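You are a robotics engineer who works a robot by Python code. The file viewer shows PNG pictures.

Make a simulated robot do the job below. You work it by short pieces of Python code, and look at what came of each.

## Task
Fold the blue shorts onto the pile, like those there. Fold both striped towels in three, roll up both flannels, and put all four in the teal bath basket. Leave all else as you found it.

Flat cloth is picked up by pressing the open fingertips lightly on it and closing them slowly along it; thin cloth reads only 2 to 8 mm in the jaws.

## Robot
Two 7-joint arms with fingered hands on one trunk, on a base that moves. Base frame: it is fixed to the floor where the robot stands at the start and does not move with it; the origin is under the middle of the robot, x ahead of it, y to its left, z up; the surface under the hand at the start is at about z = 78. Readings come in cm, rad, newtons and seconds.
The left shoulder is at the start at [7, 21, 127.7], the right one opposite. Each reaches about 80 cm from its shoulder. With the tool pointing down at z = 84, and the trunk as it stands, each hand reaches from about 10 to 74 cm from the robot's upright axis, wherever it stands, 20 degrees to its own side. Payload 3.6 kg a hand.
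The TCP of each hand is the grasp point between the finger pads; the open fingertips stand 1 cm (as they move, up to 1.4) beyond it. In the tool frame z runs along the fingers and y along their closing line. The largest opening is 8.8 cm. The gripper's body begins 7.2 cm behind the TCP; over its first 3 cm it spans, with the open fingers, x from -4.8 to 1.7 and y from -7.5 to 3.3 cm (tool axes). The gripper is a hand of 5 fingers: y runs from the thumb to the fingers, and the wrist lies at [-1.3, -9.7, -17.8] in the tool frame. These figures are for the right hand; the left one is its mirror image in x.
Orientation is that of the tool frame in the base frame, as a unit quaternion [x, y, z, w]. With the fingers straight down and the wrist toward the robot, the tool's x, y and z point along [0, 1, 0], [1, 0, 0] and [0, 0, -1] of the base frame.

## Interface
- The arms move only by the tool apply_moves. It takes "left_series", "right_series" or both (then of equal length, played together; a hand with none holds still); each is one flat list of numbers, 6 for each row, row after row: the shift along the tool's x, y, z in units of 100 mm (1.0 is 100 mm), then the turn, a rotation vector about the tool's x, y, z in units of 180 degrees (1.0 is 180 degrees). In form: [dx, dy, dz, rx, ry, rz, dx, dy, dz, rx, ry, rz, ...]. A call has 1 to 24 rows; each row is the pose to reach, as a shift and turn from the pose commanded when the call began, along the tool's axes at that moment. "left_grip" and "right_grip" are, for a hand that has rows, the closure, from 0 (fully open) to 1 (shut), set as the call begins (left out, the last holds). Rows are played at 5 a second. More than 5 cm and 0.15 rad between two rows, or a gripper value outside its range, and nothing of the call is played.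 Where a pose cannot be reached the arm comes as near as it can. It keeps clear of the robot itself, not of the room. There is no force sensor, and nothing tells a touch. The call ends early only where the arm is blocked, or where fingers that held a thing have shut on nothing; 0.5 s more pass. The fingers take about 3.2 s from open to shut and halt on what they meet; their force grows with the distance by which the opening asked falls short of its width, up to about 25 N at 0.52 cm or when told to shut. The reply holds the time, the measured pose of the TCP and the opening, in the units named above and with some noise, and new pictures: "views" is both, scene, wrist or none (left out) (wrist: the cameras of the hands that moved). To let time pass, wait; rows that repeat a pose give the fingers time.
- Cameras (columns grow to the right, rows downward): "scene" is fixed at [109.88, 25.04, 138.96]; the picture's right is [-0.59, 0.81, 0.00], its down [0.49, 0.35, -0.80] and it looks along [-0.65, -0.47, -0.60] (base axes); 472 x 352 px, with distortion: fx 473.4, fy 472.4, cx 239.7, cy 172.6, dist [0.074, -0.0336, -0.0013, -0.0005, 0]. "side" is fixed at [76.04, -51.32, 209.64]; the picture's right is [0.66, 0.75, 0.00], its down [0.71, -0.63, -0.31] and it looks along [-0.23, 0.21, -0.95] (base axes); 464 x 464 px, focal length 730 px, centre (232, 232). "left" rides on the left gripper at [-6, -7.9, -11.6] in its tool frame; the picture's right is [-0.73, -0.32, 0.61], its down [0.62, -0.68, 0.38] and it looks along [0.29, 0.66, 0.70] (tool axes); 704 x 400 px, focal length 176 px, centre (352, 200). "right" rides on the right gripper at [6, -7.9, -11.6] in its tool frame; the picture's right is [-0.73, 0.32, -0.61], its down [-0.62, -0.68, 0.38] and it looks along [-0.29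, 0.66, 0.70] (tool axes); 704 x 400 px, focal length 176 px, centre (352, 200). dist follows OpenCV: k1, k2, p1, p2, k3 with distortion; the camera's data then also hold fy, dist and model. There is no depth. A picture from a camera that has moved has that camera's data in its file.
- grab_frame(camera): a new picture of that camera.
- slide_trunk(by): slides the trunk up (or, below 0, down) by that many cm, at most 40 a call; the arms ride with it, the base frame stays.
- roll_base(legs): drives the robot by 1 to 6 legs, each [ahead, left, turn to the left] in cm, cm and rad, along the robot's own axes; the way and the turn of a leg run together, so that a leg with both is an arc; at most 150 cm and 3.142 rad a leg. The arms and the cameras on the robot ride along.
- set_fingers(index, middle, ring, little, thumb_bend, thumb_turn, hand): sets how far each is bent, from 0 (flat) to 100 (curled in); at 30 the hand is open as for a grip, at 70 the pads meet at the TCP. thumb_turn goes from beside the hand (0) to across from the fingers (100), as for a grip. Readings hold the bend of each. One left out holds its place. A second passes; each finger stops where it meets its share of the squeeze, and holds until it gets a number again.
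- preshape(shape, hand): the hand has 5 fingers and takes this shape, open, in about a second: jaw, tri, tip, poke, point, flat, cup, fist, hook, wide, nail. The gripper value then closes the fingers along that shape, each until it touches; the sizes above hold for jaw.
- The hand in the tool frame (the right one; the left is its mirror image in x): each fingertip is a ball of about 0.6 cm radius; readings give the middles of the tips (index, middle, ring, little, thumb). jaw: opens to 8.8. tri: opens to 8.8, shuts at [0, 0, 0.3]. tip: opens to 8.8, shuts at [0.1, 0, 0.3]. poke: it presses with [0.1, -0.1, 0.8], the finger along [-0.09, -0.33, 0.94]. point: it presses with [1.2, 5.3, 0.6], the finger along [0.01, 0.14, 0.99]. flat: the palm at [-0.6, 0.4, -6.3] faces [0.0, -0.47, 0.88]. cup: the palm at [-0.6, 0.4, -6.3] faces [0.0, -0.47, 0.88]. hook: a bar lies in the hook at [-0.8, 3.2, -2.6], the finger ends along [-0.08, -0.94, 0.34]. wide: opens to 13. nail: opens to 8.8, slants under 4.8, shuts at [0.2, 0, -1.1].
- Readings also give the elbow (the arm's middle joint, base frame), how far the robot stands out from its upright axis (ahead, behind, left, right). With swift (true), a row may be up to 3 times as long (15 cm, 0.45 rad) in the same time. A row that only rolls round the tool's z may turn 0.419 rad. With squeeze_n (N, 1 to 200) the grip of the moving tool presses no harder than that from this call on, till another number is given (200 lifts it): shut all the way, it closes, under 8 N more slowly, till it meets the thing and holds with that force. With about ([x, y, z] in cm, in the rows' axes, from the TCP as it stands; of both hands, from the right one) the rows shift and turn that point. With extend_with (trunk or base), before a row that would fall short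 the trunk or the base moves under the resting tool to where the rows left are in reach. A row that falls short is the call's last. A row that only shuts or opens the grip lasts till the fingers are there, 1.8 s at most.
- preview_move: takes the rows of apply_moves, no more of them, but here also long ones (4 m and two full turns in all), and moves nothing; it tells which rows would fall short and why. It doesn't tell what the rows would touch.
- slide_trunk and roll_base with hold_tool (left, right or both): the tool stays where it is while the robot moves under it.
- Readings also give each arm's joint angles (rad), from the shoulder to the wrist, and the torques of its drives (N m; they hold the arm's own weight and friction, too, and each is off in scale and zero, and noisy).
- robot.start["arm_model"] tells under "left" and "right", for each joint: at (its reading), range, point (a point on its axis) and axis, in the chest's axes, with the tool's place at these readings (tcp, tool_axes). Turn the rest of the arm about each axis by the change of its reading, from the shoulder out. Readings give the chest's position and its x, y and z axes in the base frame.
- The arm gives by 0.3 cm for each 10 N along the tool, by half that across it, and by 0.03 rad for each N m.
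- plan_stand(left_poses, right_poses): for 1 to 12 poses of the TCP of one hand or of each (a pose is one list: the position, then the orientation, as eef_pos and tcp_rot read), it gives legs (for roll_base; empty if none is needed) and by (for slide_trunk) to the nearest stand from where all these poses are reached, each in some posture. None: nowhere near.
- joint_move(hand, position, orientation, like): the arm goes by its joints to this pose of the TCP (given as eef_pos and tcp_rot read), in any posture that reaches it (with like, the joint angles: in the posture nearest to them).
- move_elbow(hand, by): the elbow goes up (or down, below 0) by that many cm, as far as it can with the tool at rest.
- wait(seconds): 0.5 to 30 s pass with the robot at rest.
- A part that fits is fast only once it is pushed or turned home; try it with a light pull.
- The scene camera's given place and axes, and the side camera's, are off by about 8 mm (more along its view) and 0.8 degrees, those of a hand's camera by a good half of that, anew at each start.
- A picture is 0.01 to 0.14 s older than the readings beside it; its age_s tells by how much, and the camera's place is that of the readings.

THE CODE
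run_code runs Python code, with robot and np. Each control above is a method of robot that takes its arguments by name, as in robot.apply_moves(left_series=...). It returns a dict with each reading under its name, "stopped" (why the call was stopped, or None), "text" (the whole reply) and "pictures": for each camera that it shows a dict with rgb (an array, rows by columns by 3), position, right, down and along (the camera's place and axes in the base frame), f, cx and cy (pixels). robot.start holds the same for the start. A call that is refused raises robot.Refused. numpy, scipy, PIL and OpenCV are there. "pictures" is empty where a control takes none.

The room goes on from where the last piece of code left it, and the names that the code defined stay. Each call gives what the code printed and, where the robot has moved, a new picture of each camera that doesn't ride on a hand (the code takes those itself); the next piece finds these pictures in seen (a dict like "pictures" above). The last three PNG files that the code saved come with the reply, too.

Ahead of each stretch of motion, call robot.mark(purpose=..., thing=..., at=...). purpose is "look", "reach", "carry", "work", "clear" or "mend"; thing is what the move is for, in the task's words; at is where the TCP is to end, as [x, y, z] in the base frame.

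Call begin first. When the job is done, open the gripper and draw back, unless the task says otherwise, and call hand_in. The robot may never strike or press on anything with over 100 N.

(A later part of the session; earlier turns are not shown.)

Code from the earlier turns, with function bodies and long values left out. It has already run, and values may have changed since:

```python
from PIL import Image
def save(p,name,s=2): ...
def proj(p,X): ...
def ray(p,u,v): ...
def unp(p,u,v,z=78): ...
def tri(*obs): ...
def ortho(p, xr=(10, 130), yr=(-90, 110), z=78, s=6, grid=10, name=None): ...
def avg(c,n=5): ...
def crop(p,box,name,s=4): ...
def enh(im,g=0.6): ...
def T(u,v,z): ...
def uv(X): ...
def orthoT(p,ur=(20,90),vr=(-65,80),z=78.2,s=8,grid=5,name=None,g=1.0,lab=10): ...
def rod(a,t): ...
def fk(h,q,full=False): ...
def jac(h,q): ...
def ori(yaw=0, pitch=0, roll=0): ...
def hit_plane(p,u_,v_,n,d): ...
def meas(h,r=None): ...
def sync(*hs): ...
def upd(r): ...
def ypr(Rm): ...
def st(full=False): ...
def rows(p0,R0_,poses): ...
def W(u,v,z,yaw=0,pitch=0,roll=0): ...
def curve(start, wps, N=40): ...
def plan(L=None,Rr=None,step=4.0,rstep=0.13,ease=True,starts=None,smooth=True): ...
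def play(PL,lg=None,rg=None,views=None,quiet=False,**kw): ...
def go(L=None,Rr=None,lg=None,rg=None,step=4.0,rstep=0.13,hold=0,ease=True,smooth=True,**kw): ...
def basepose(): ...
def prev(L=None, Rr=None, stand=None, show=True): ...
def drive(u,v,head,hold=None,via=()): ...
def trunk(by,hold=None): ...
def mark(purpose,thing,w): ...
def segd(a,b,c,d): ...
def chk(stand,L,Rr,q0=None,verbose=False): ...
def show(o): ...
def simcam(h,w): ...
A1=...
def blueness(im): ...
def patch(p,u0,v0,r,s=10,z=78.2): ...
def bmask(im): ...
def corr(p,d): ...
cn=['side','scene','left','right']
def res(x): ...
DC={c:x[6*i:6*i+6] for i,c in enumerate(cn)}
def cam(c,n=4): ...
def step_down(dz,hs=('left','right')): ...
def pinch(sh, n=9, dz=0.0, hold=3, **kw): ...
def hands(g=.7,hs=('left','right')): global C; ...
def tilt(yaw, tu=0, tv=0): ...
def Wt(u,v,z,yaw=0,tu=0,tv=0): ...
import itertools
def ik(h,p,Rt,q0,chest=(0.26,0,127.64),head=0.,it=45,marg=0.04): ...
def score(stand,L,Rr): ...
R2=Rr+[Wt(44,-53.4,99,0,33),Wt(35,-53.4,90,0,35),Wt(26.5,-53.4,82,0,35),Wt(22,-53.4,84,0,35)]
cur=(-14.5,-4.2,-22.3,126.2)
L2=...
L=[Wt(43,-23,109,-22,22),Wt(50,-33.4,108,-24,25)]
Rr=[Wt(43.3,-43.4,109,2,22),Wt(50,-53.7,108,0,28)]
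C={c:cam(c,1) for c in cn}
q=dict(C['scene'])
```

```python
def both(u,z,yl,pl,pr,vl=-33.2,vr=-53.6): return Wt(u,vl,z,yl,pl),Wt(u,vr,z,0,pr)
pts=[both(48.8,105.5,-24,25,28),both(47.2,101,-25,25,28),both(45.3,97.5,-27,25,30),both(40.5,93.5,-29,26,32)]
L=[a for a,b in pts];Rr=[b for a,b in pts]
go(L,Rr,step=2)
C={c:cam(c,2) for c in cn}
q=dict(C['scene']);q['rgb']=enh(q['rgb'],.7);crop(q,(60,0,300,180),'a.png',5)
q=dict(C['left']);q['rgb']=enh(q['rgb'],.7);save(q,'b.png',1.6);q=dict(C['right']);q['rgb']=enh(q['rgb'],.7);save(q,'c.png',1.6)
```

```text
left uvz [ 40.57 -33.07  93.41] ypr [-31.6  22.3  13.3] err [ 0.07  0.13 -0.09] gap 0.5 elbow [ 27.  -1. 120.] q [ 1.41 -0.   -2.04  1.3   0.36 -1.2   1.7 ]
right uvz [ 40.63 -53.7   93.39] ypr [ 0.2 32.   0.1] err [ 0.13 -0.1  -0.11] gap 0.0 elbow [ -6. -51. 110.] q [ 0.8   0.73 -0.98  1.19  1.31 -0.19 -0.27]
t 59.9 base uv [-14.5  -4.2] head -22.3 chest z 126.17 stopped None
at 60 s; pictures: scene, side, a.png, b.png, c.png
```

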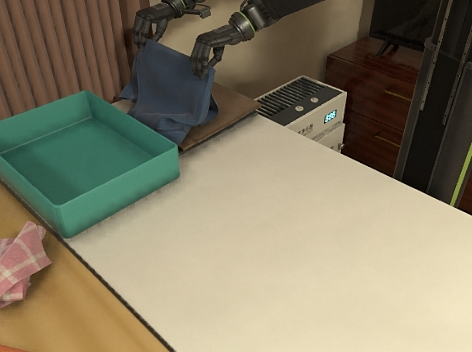

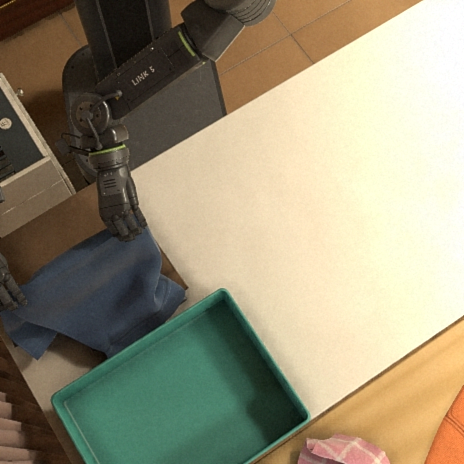

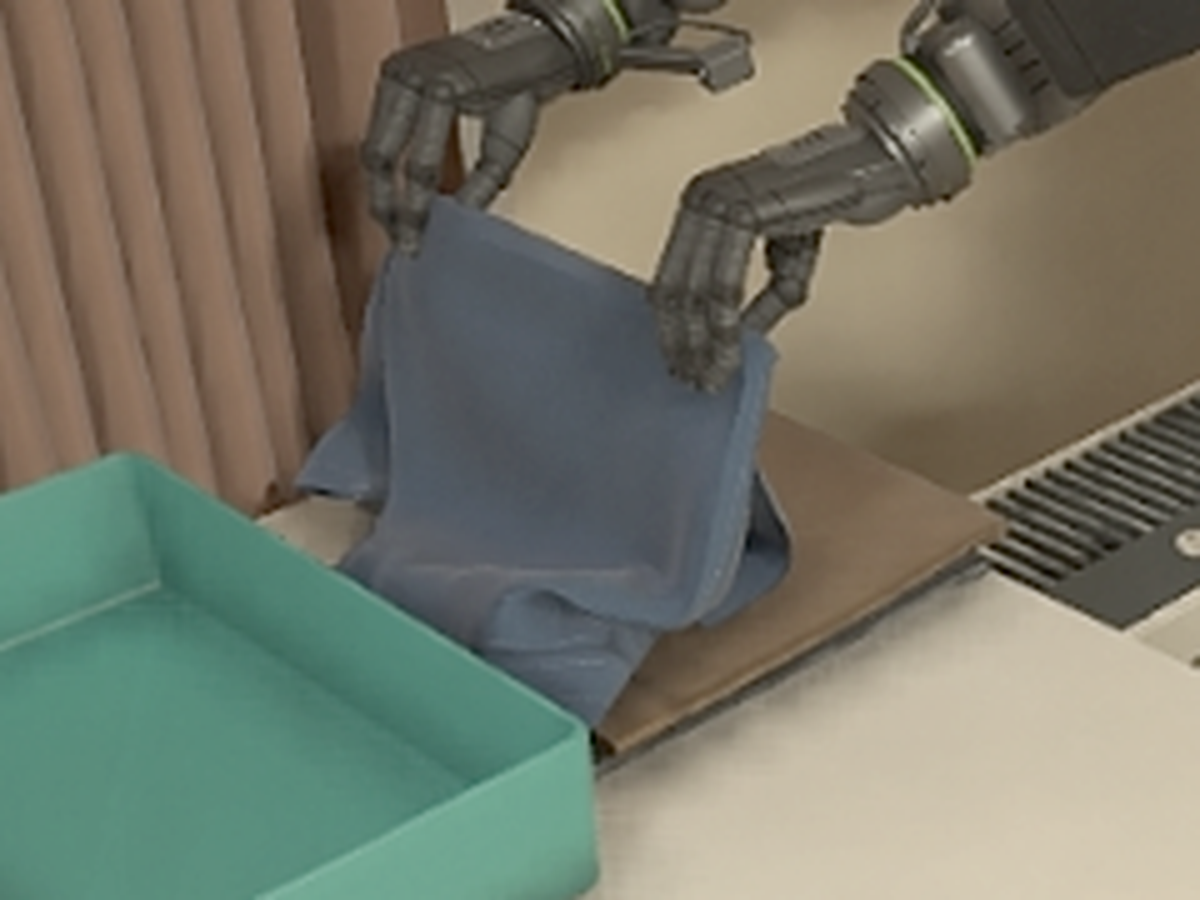

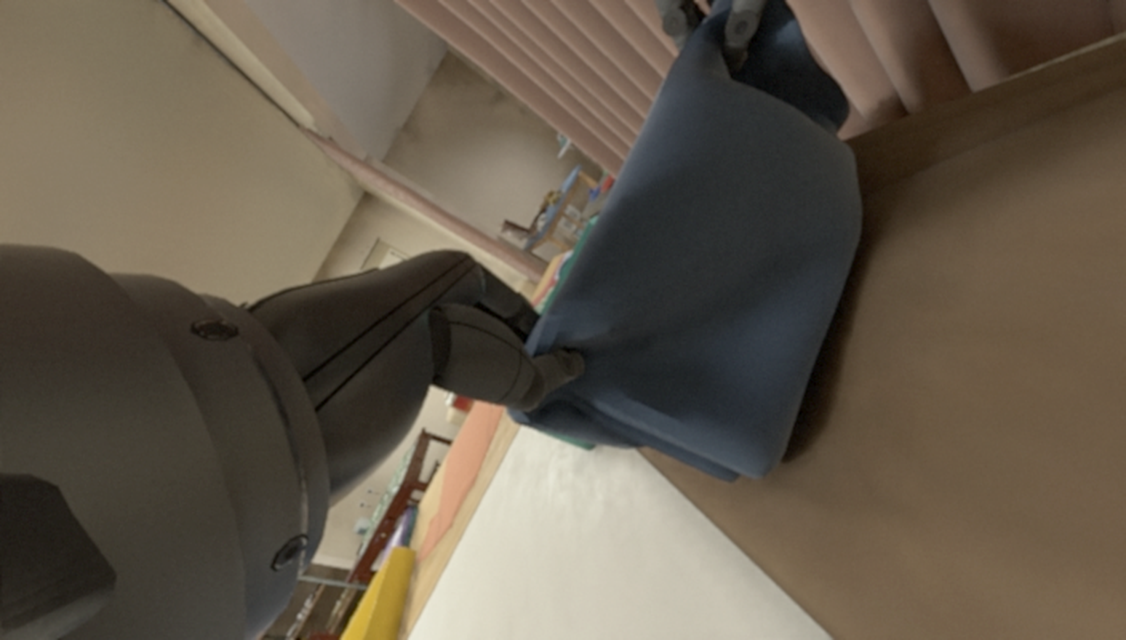

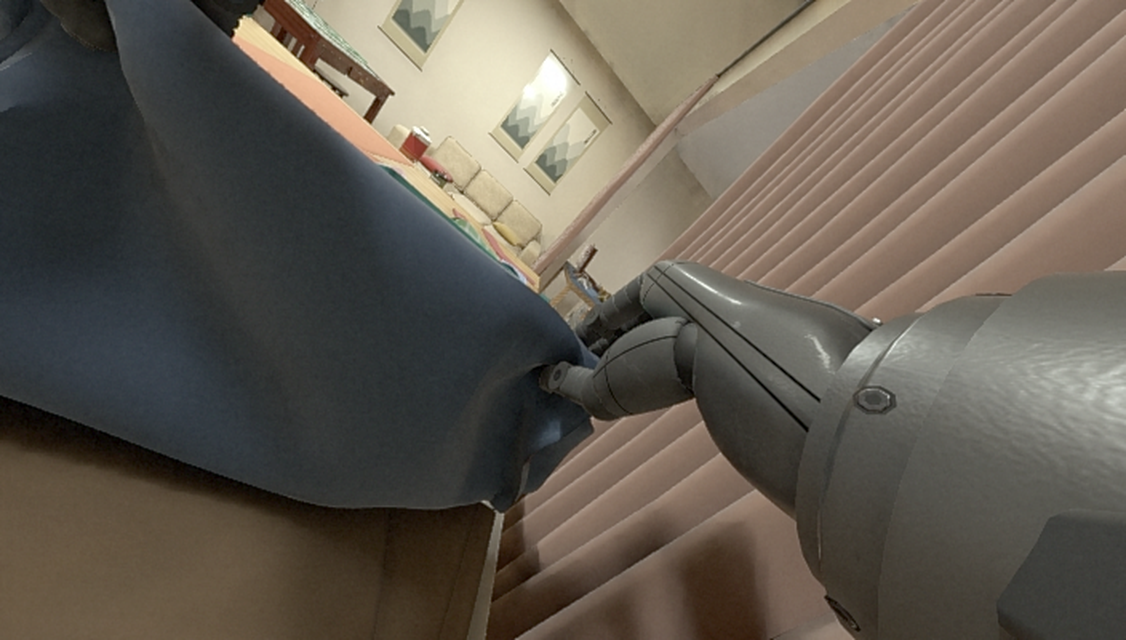

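```python
pts=[both(33,89.5,-32,27,34,-32.8,-53.4),both(27,83.5,-33,27,36,-32.6,-53.2)]
L=[a for a,b in pts];Rr=[b for a,b in pts]
t=prev(L,Rr)
if 'every row' in t: go(L,Rr,step=2)
C={c:cam(c,2) for c in cn}
q=dict(C['scene']);q['rgb']=enh(q['rgb'],.7);crop(q,(60,30,300,180),'a.png',5)
q=dict(C['left']);q['rgb']=enh(q['rgb'],.7);save(q,'b.png',1.6)
orthoT(C['side'],(10,60),(-68,-20),z=80.5,s=20,name='c.png',g=.7);
```

```text
every row is in reach
left uvz [ 27.05 -32.48  83.54] ypr [-36.   22.4  15.3] err [0.05 0.12 0.04] gap 0.49 elbow [ 22.  -5. 114.] q [ 1.2  -0.18 -2.23  1.36  0.21 -1.42  1.92]
right uvz [ 27.1  -53.22  83.49] ypr [-0.  36.3 -0.1] err [ 0.1  -0.02 -0.01] gap 0.0 elbow [-15. -52. 109.] q [ 0.47  0.95 -1.1   1.36  1.14  0.28 -0.07]
t 62.6 base uv [-14.5  -4.2] head -22.3 chest z 126.26 stopped None
at 63 s; pictures: scene, side, a.png, b.png, c.png
```

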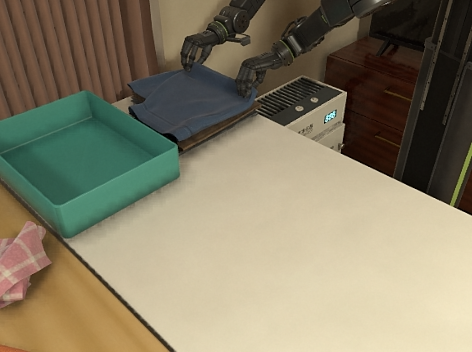

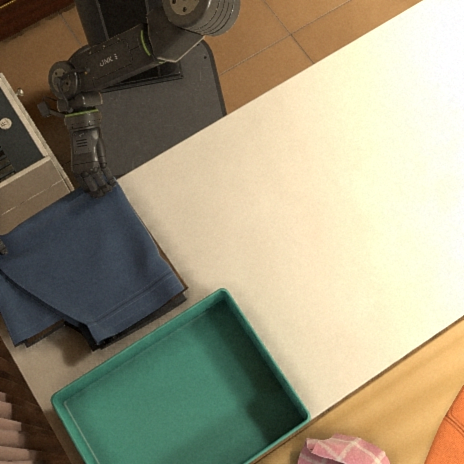

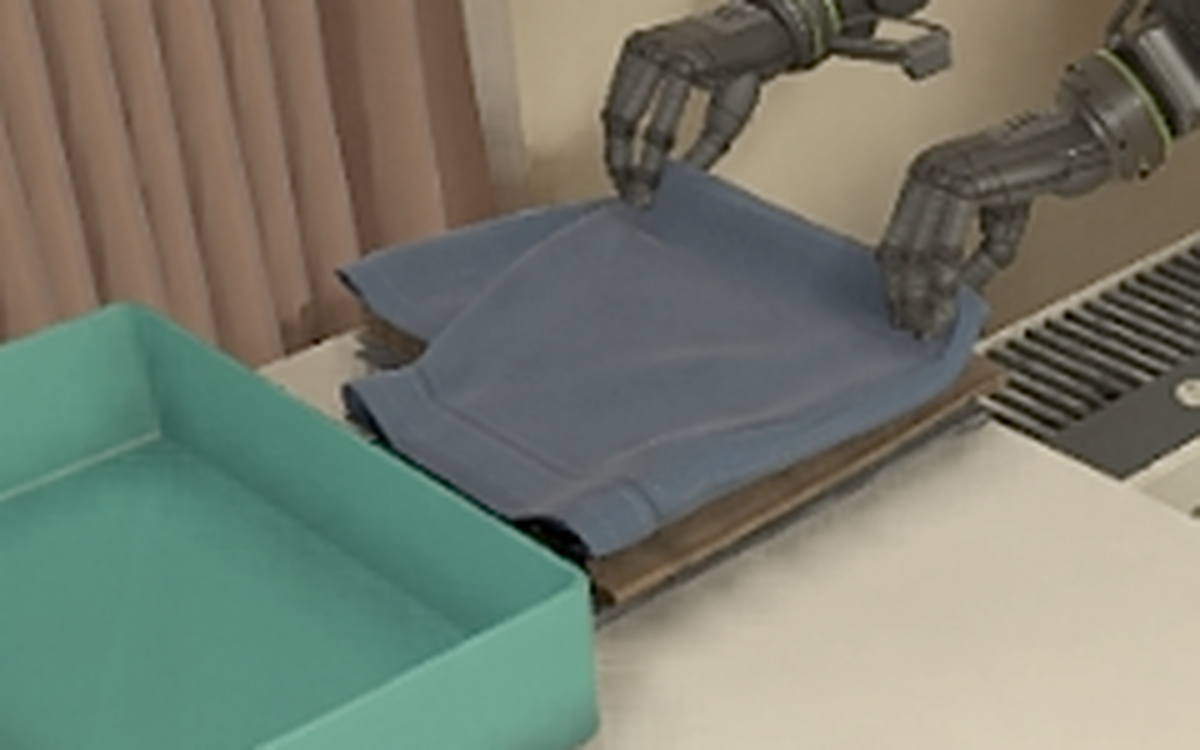

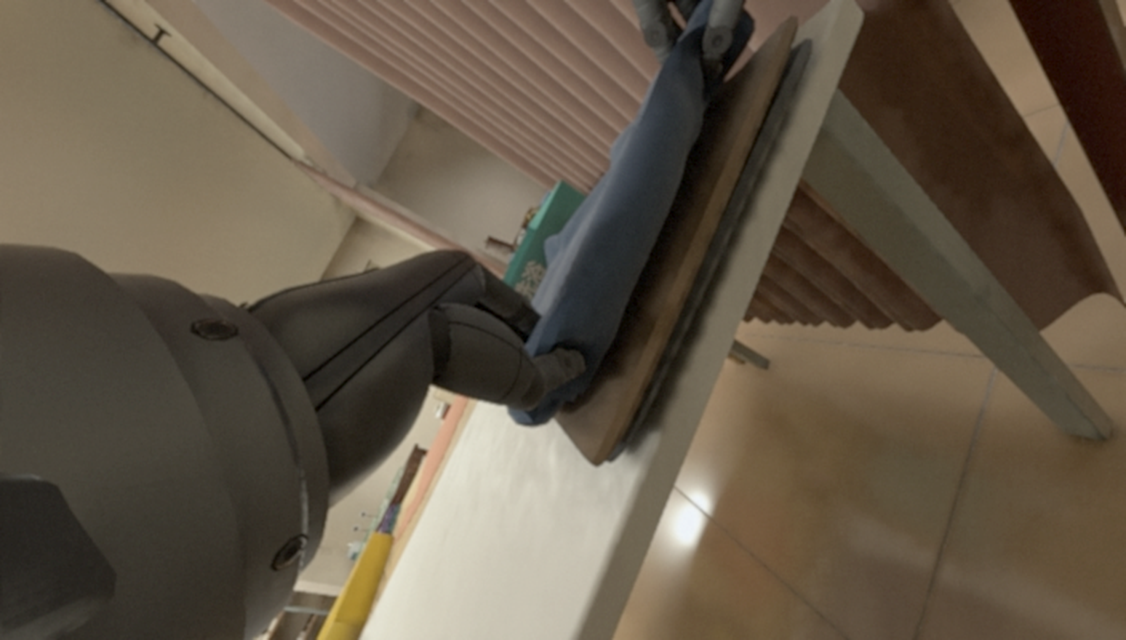

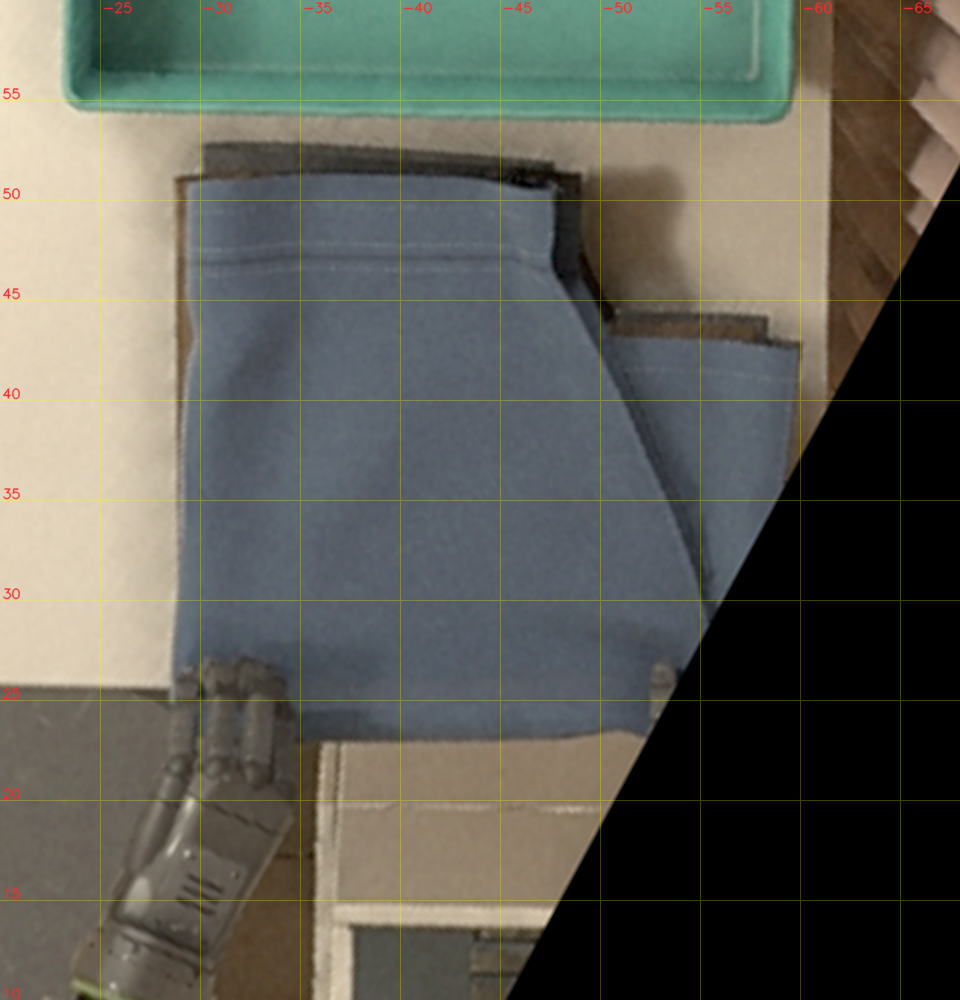

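```python
mark('clear','blue shorts',W(22,-50,93))
L=[Wt(26.6,-32.5,83.3,-33,27)];Rr=[Wt(26.6,-53.2,83.4,0,36)]
go(L,Rr,lg=0.45,rg=0.45,hold=6,quiet=True)
L=[Wt(23.4,-31.3,83.8,-38,25),Wt(22.5,-28,88,-40,18),Wt(26,-20,98,-35,8)];Rr=[Wt(23,-53.2,83.8,0,36),Wt(21.5,-52,88,0,28),Wt(22,-46,98,0,12)]
t=prev(L,Rr)
if 'every row' in t: go(L,Rr,step=3)
C={c:cam(c,2) for c in cn}
q=dict(C['scene']);q['rgb']=enh(q['rgb'],.7);crop(q,(60,30,300,180),'a.png',5)
q=dict(C['right']);q['rgb']=enh(q['rgb'],.7);save(q,'b.png',1.6)
orthoT(C['side'],(10,60),(-68,-20),z=81,s=20,name='c.png',g=.7);
```

```text
every row is in reach
left uvz [ 26.01 -19.95  98.02] ypr [-35.5   6.4   4.5] err [0.01 0.05 0.02] gap 4.87 elbow [ 30.   7. 130.] q [ 1.76  0.3  -2.17  2.2   0.61 -1.3   1.96]
right uvz [ 22.04 -46.    97.93] ypr [-0.2 12.1  0.1] err [ 0.04 -0.   -0.07] gap 4.84 elbow [-20. -49. 106.] q [ 0.11  0.83 -0.18  2.12  0.76 -1.06  0.17]
t 68.3 base uv [-14.5  -4.2] head -22.3 chest z 126.28 stopped None
at 68 s; pictures: scene, side, a.png, b.png, c.png
```

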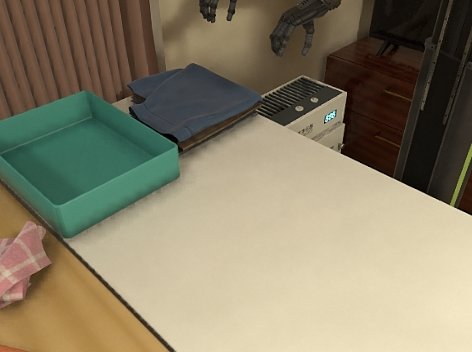

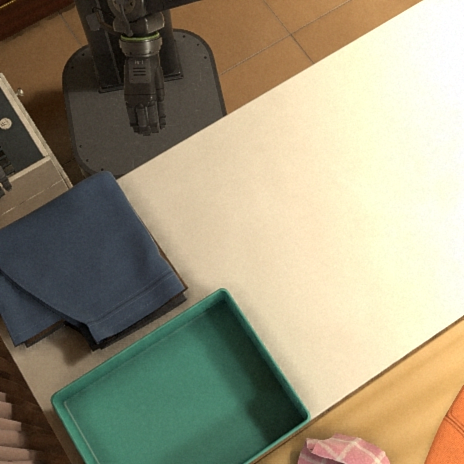

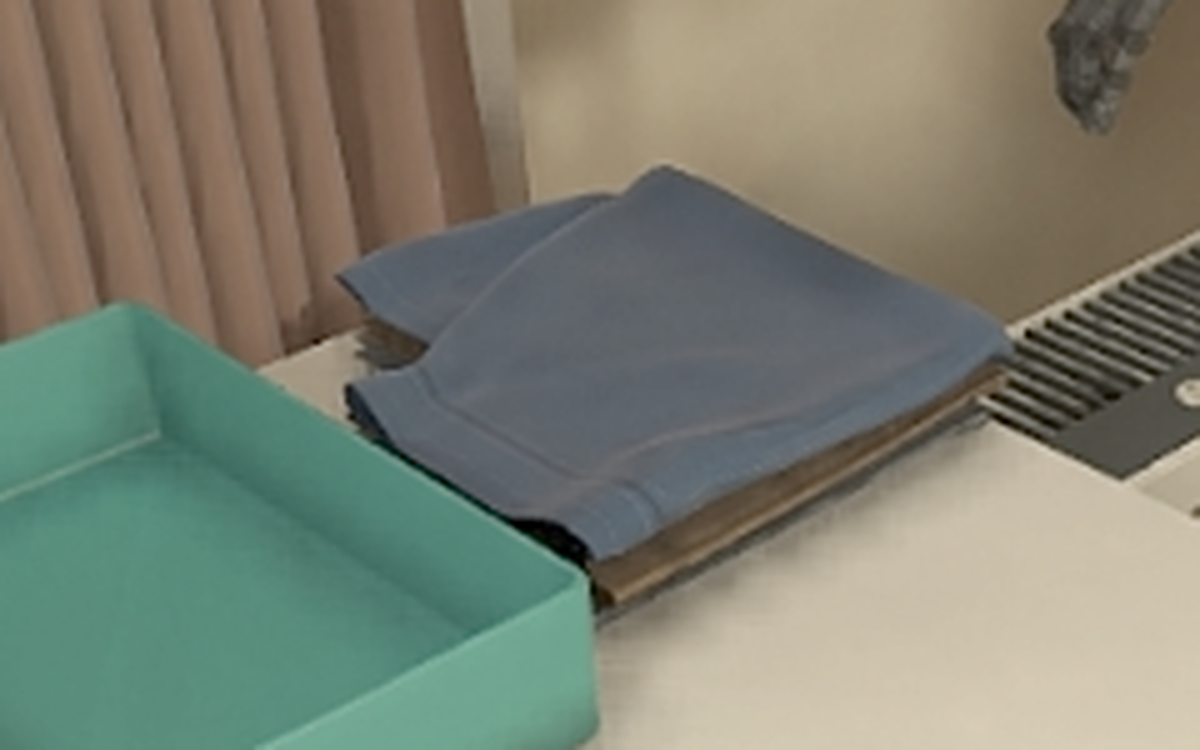

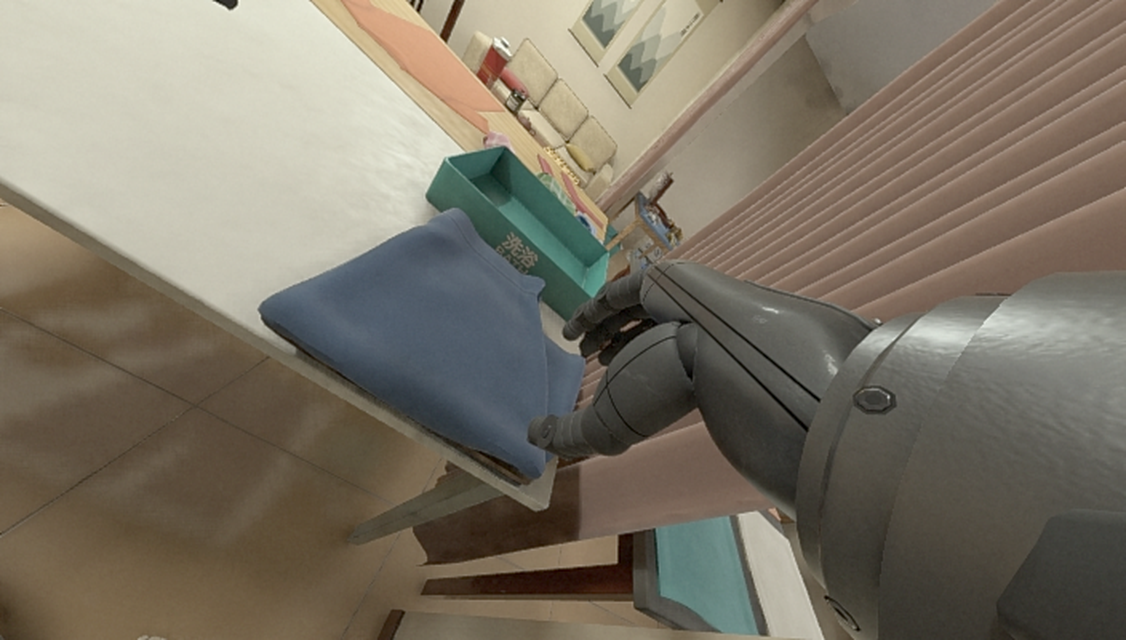

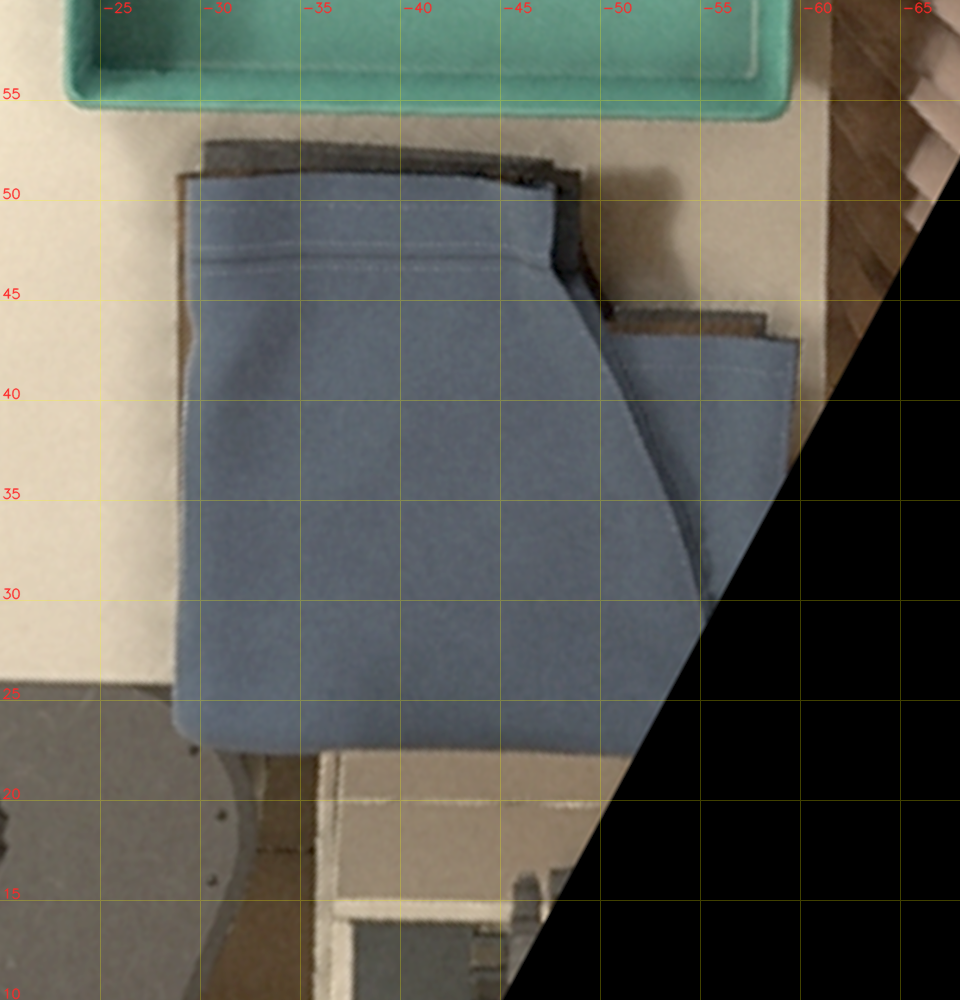

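```python
q=dict(A1['left']);q['rgb']=enh(q['rgb'],.75);crop(q,(315,150,495,400),'a.png',5)
q=dict(A1['right']);q['rgb']=enh(q['rgb'],.9);crop(q,(335,85,425,170),'b.png',10)
orthoT(corr(A1['left'],DC['left']),(20,85),(30,85),z=80,s=16,name='c.png',g=.75);
```

```text
at 68 s; pictures: a.png, b.png, c.png
```

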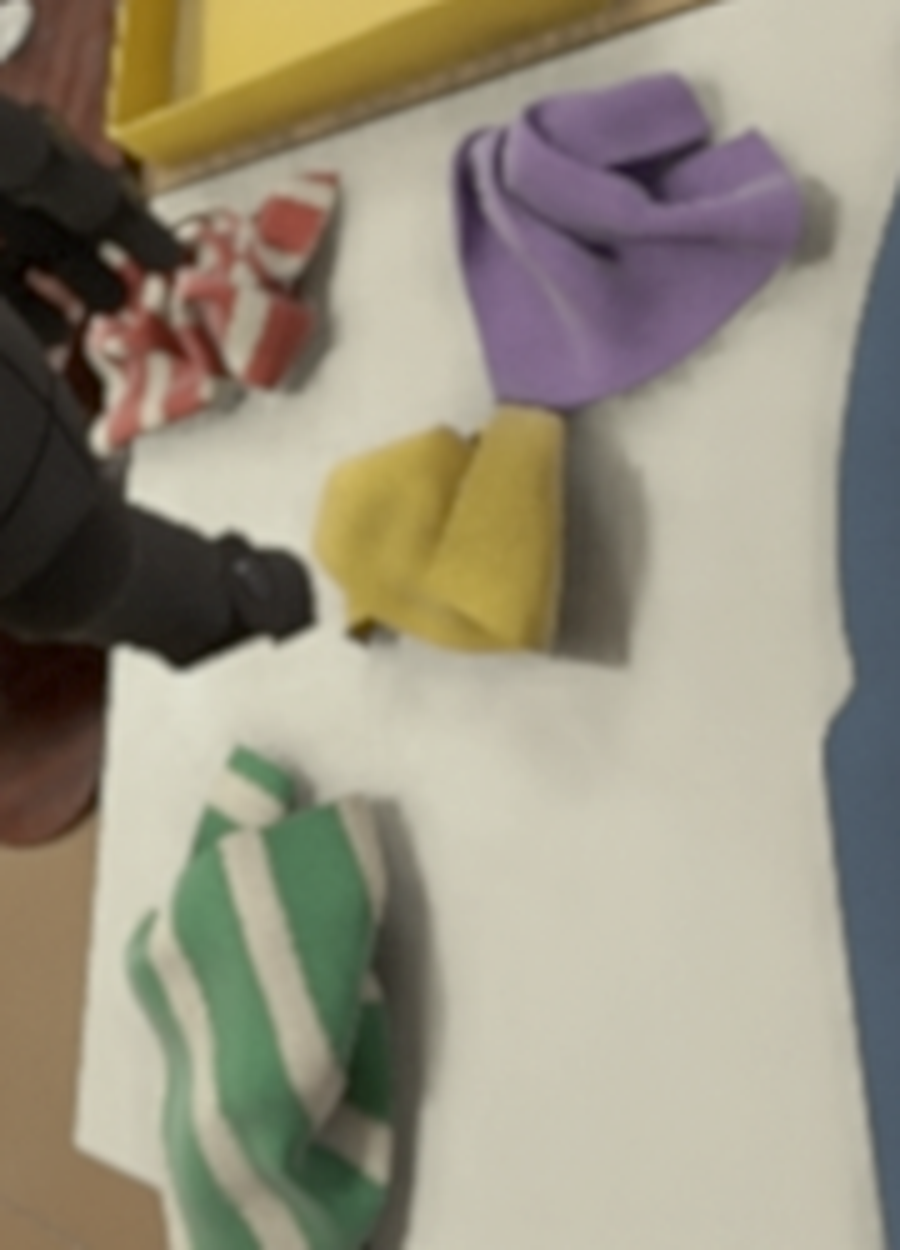

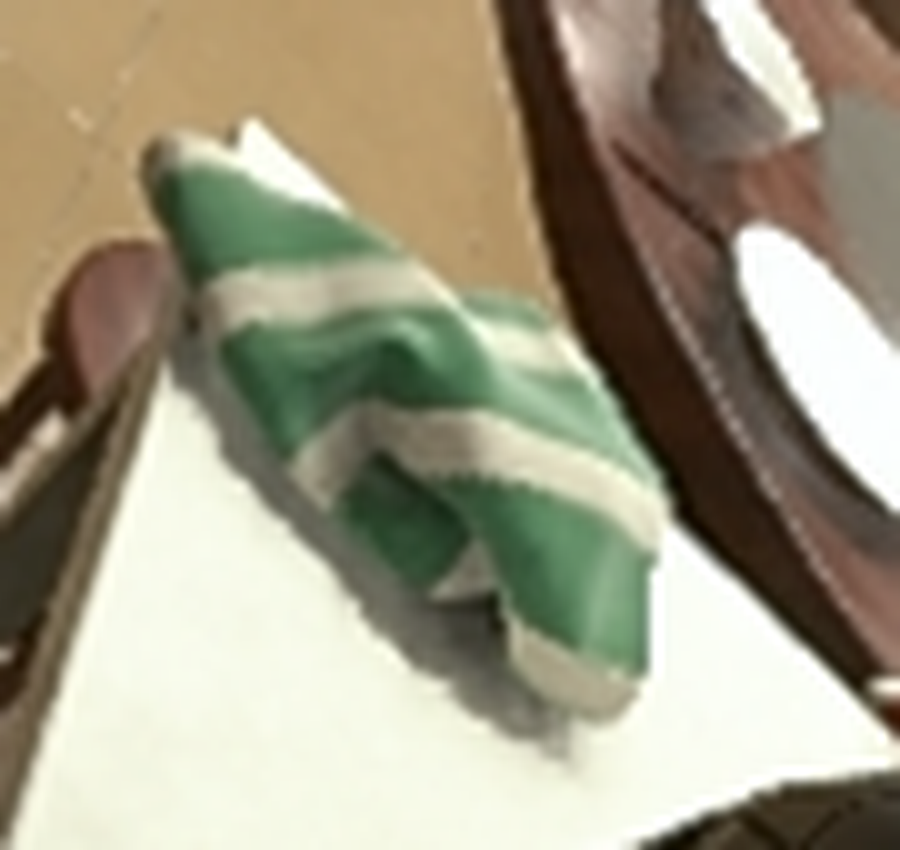

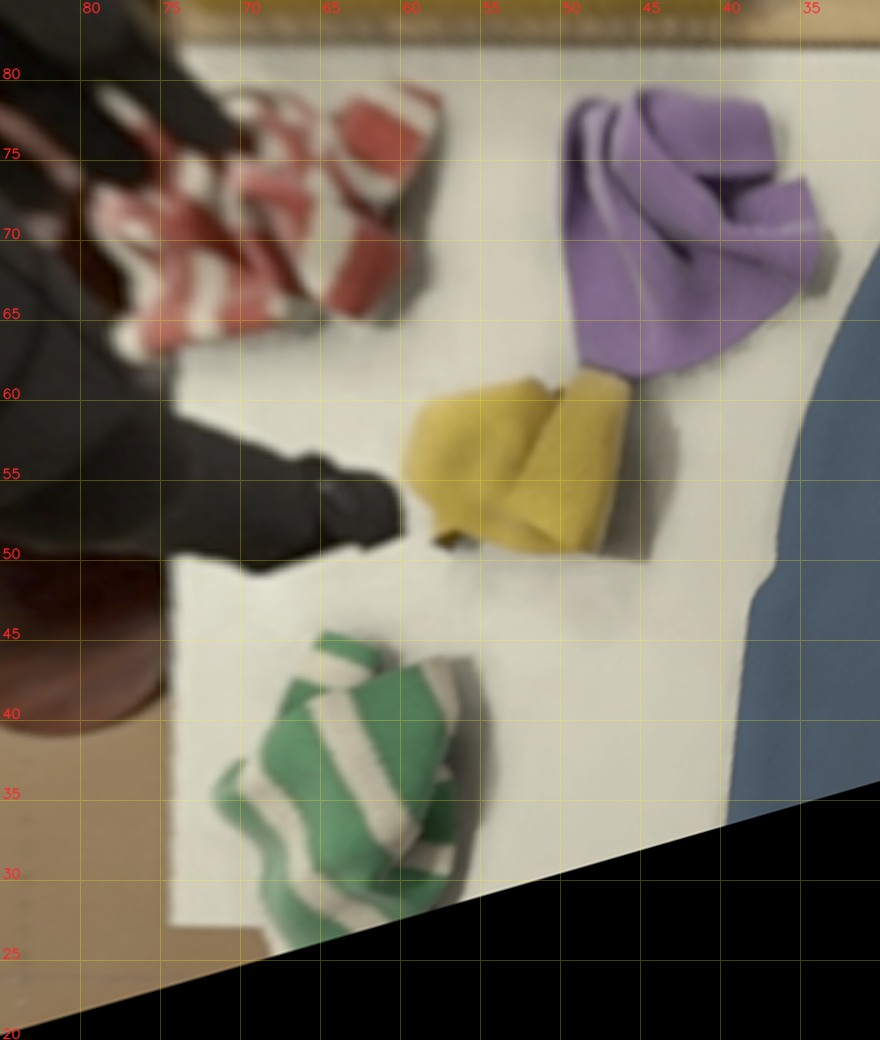

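```python
mark('reach','green striped towel',W(45,64,80))
drive(-3,40,8)
C={c:cam(c,4) for c in ('left','right')}
def sv(p,name,s=1.6,g=.75):
    q=dict(p);q['rgb']=enh(q['rgb'],g);save(q,name,s)
sv(C['left'],'a.png');sv(C['right'],'b.png',g=.9)
im=[orthoT(C[c],(20,55),(48,80),z=79,s=20,g=.8) for c in('left','right')];Image.fromarray(np.hstack(im)).save('c.png')
```

```text
left uvz [39.58 48.1  97.99] ypr [-4.8  6.4  4.5] err [0. 0. 0.] gap 4.87 elbow [ 29.  74. 130.] q [ 1.76  0.3  -2.17  2.19  0.61 -1.3   1.96]
right uvz [49.41 23.64 98.  ] ypr [30.5 12.1  0.1] err [0. 0. 0.] gap 4.84 elbow [ 15.  -0. 106.] q [ 0.1   0.83 -0.18  2.12  0.77 -1.06  0.17]
t 71.6 base uv [-3.2 41. ] head 8.7 chest z 126.28 stopped None
at 72 s; pictures: scene, side, a.png, b.png, c.png
```

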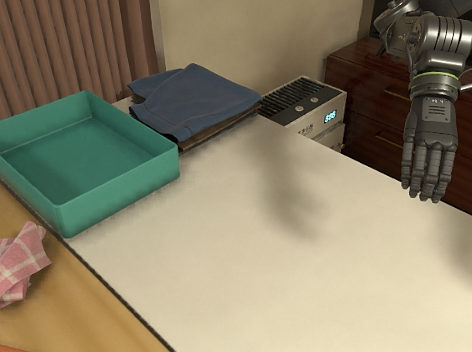

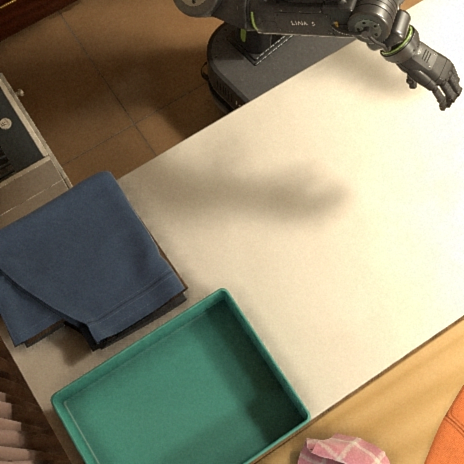

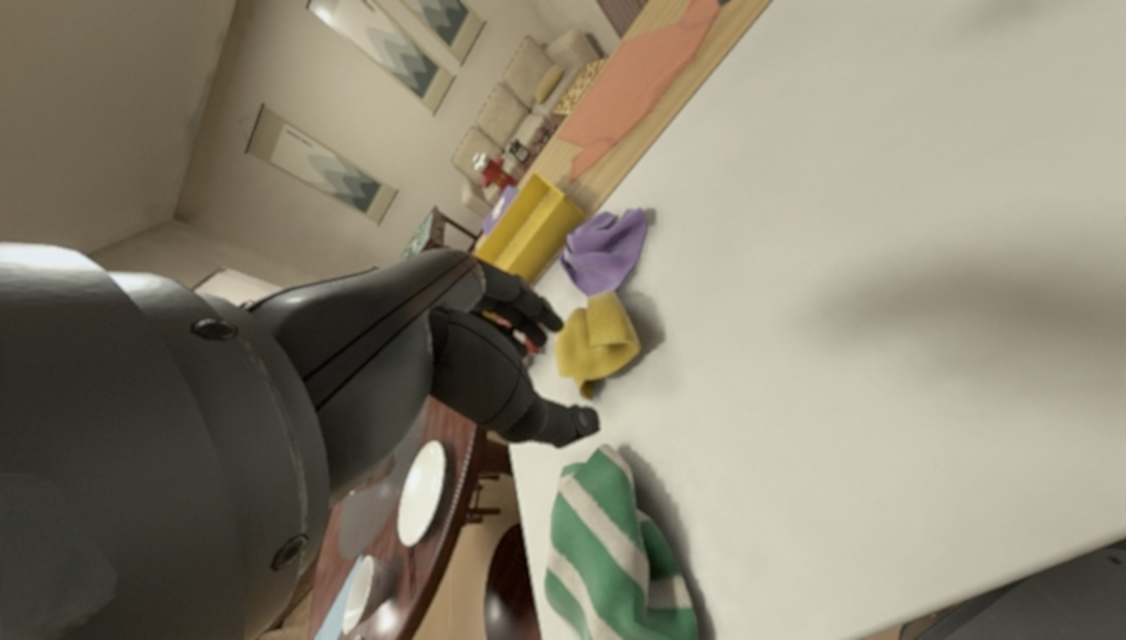

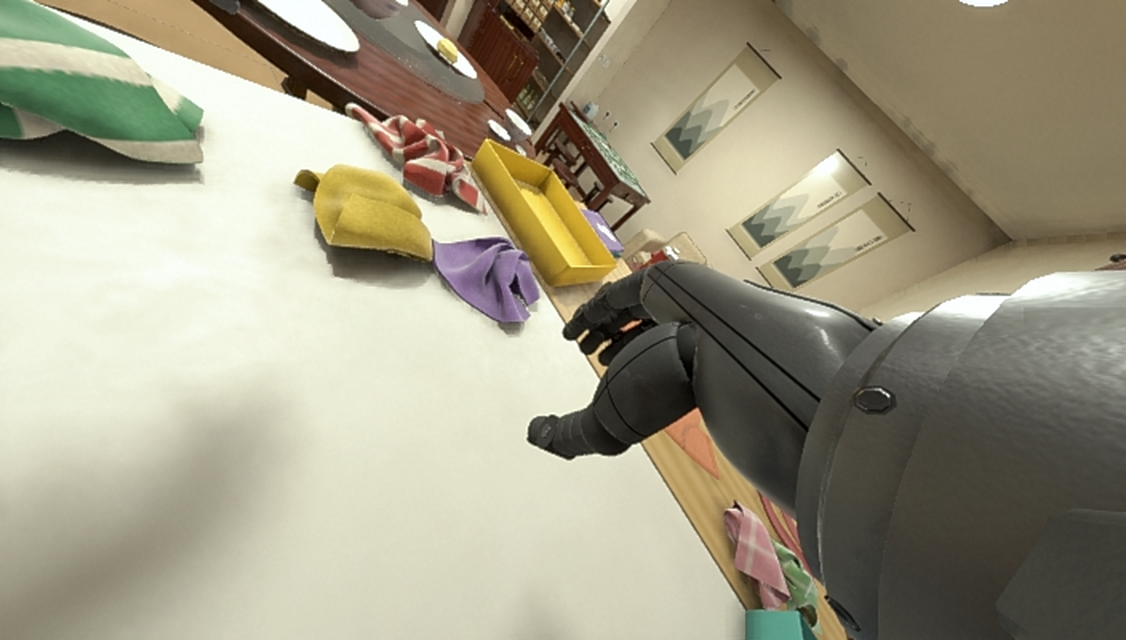

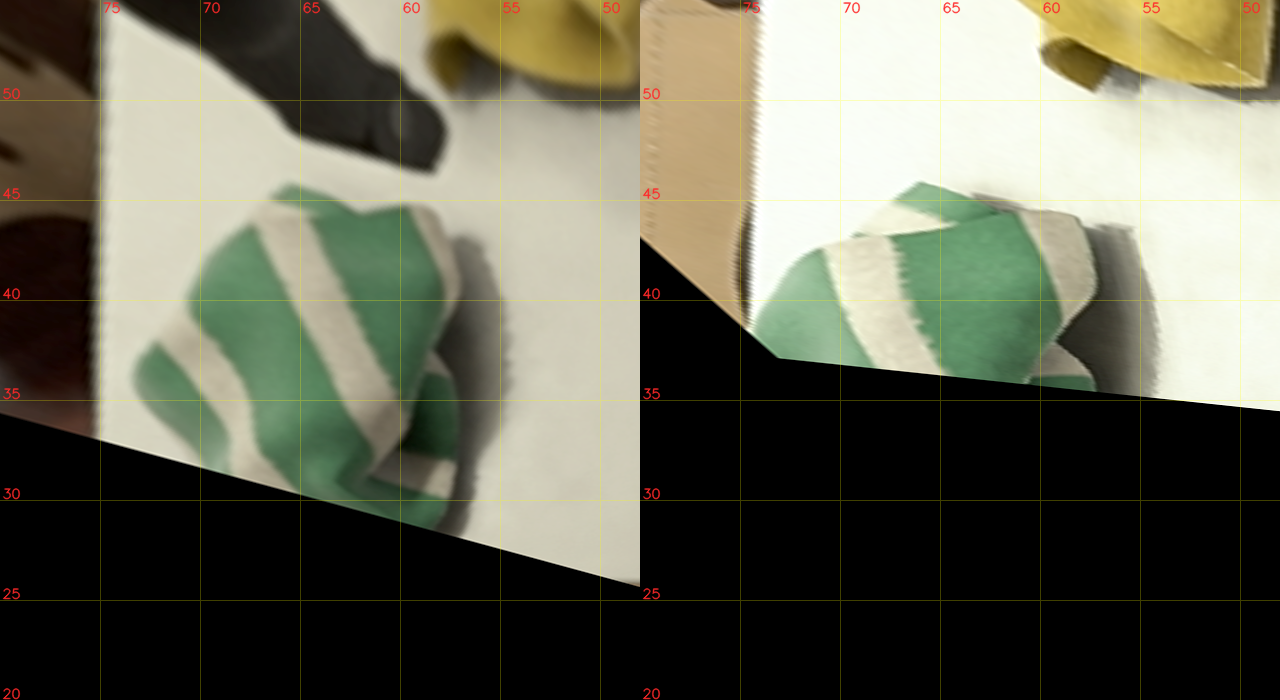

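```python
G0=dict(C)
go([W(47,66,90,35)],None)
C={c:cam(c,4) for c in ('left',)}
sv(C['left'],'a.png',2)
orthoT(C['left'],(25,55),(50,80),z=79.3,s=30,g=.75,name='b.png');
```

```text
left uvz [46.94 66.02 90.06] ypr [34.8  0.1  0.3] err [-0.06  0.02  0.06] gap 4.87 elbow [ 25.  81. 125.] q [ 1.6   0.57 -2.23  1.8   0.73 -1.17  2.09]
right uvz [49.39 23.6  97.99] ypr [30.5 12.1  0.1] err [-0.01 -0.04 -0.01] gap 4.84 elbow [ 15.  -0. 106.] q [ 0.1   0.83 -0.18  2.12  0.77 -1.06  0.17]
t 73.7 base uv [-3.2 41. ] head 8.7 chest z 126.29 stopped None
at 74 s; pictures: scene, side, a.png, b.png
```

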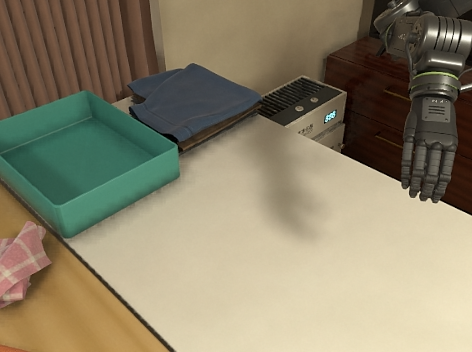

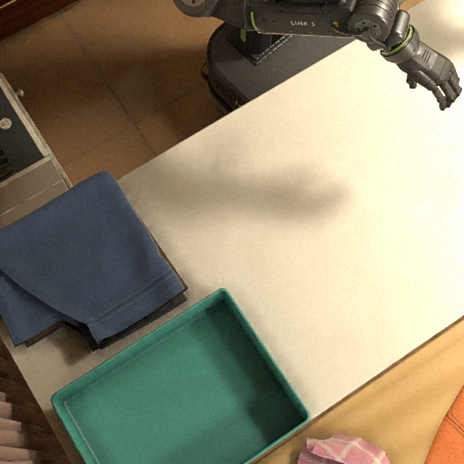

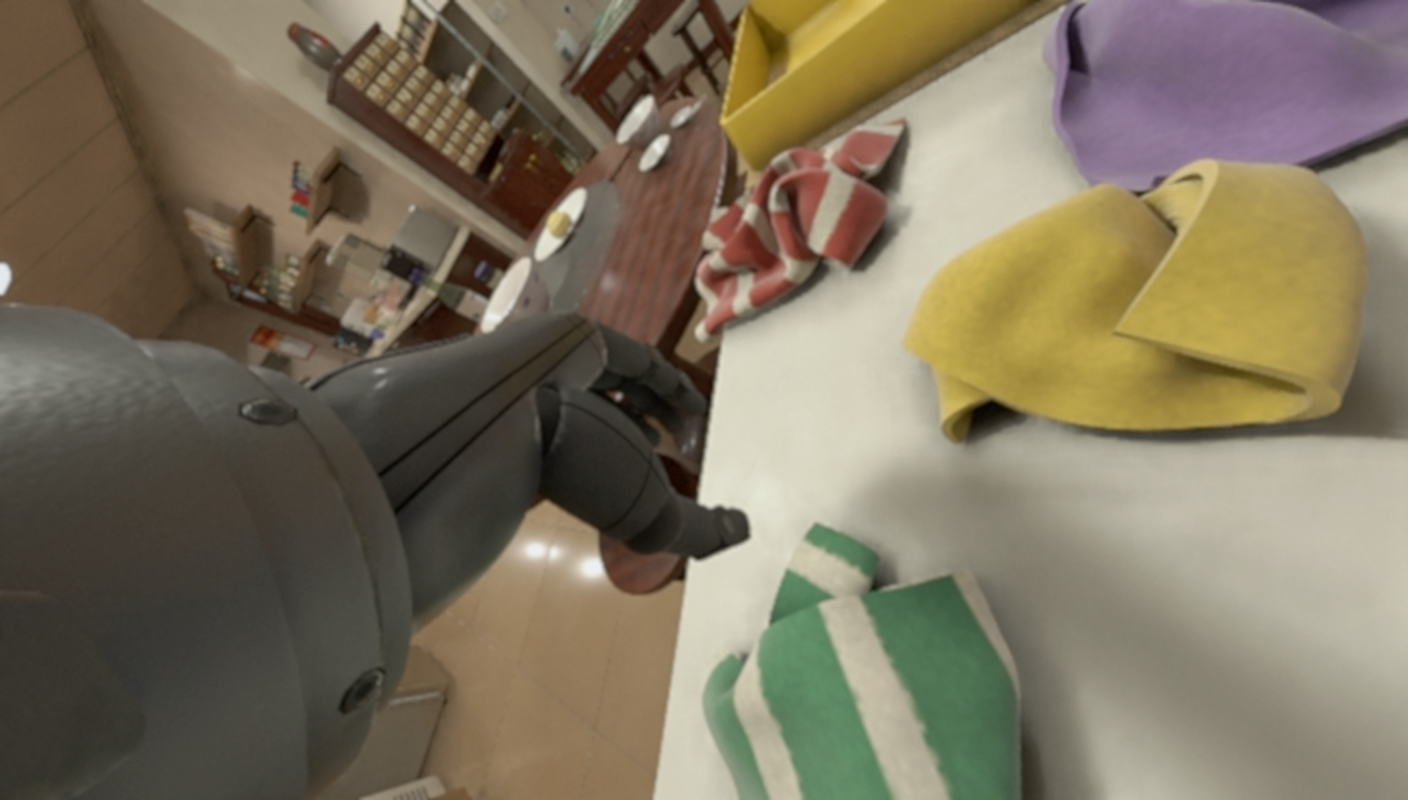

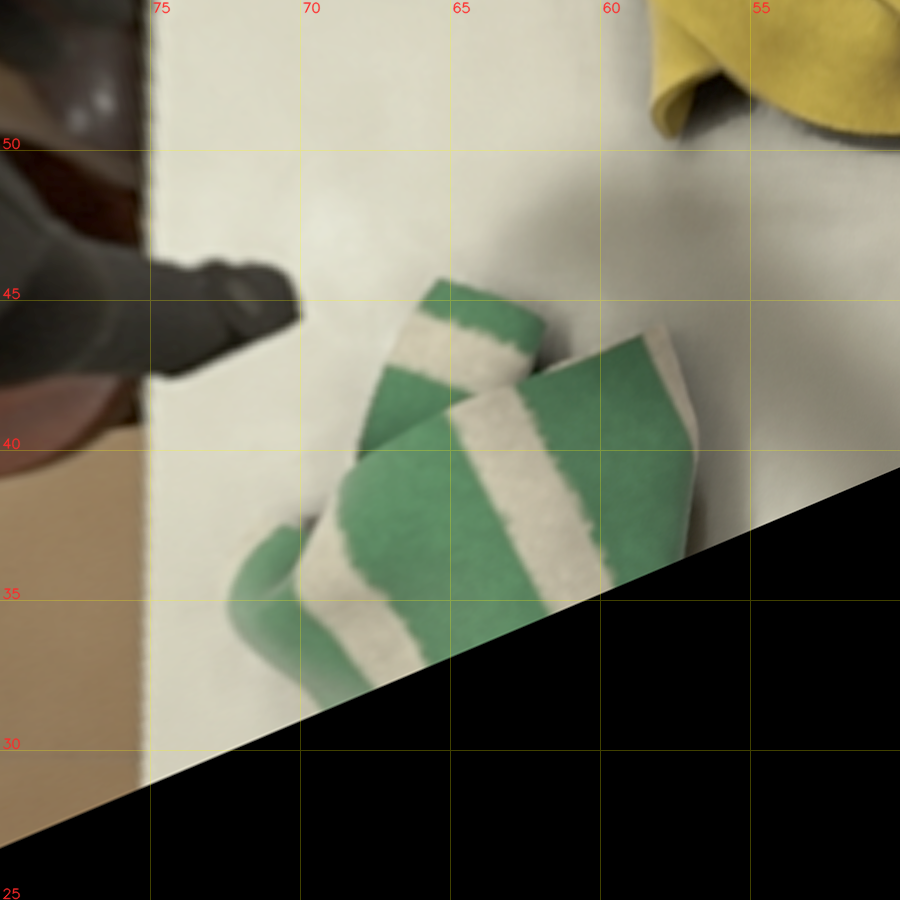

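```python
def pxT(p,u,v,z): return tuple(proj(p,T(u,v,z)))
def triT(*obs):
    X,e=tri(*[(p,*pxT(p,u,v,z)) for p,u,v,z in obs]);print(uv(X).round(1),np.round(e,2));return uv(X)
Al=corr(A1['left'],DC['left'])
triT((C['left'],45.7,65.35,79.3),(G0['left'],45.8,65.4,79),(G0['right'],45.9,66,79),(Al,45.5,64.8,80))
triT((C['left'],44.25,58.0,79.3),(G0['left'],44.6,58.6,79),(G0['right'],44.2,58.1,79))
triT((C['left'],41.9,63.7,79.3),(G0['left'],44.1,65.8,79),(G0['right'],43,69,79))
triT((C['left'],44.3,61.9,79.3),(Al,43.6,61.2,80))
crop(G0['right'],(0,0,160,130),'a.png',7)
q=dict(C['left']);q['rgb']=enh(q['rgb'],.75);crop(q,(340,240,540,400),'b.png',6)
```

```text
[45.6 65.2 79.5] [0.12 0.14 0.13 0.14]
[44.3 58.1 79.3] [0.1  0.31 0.24]
[42.2 62.5 83.1] [0.05 0.09 0.07]
[43.9 61.7 79.4] [0.4 0.4]
at 74 s; pictures: a.png, b.png
```

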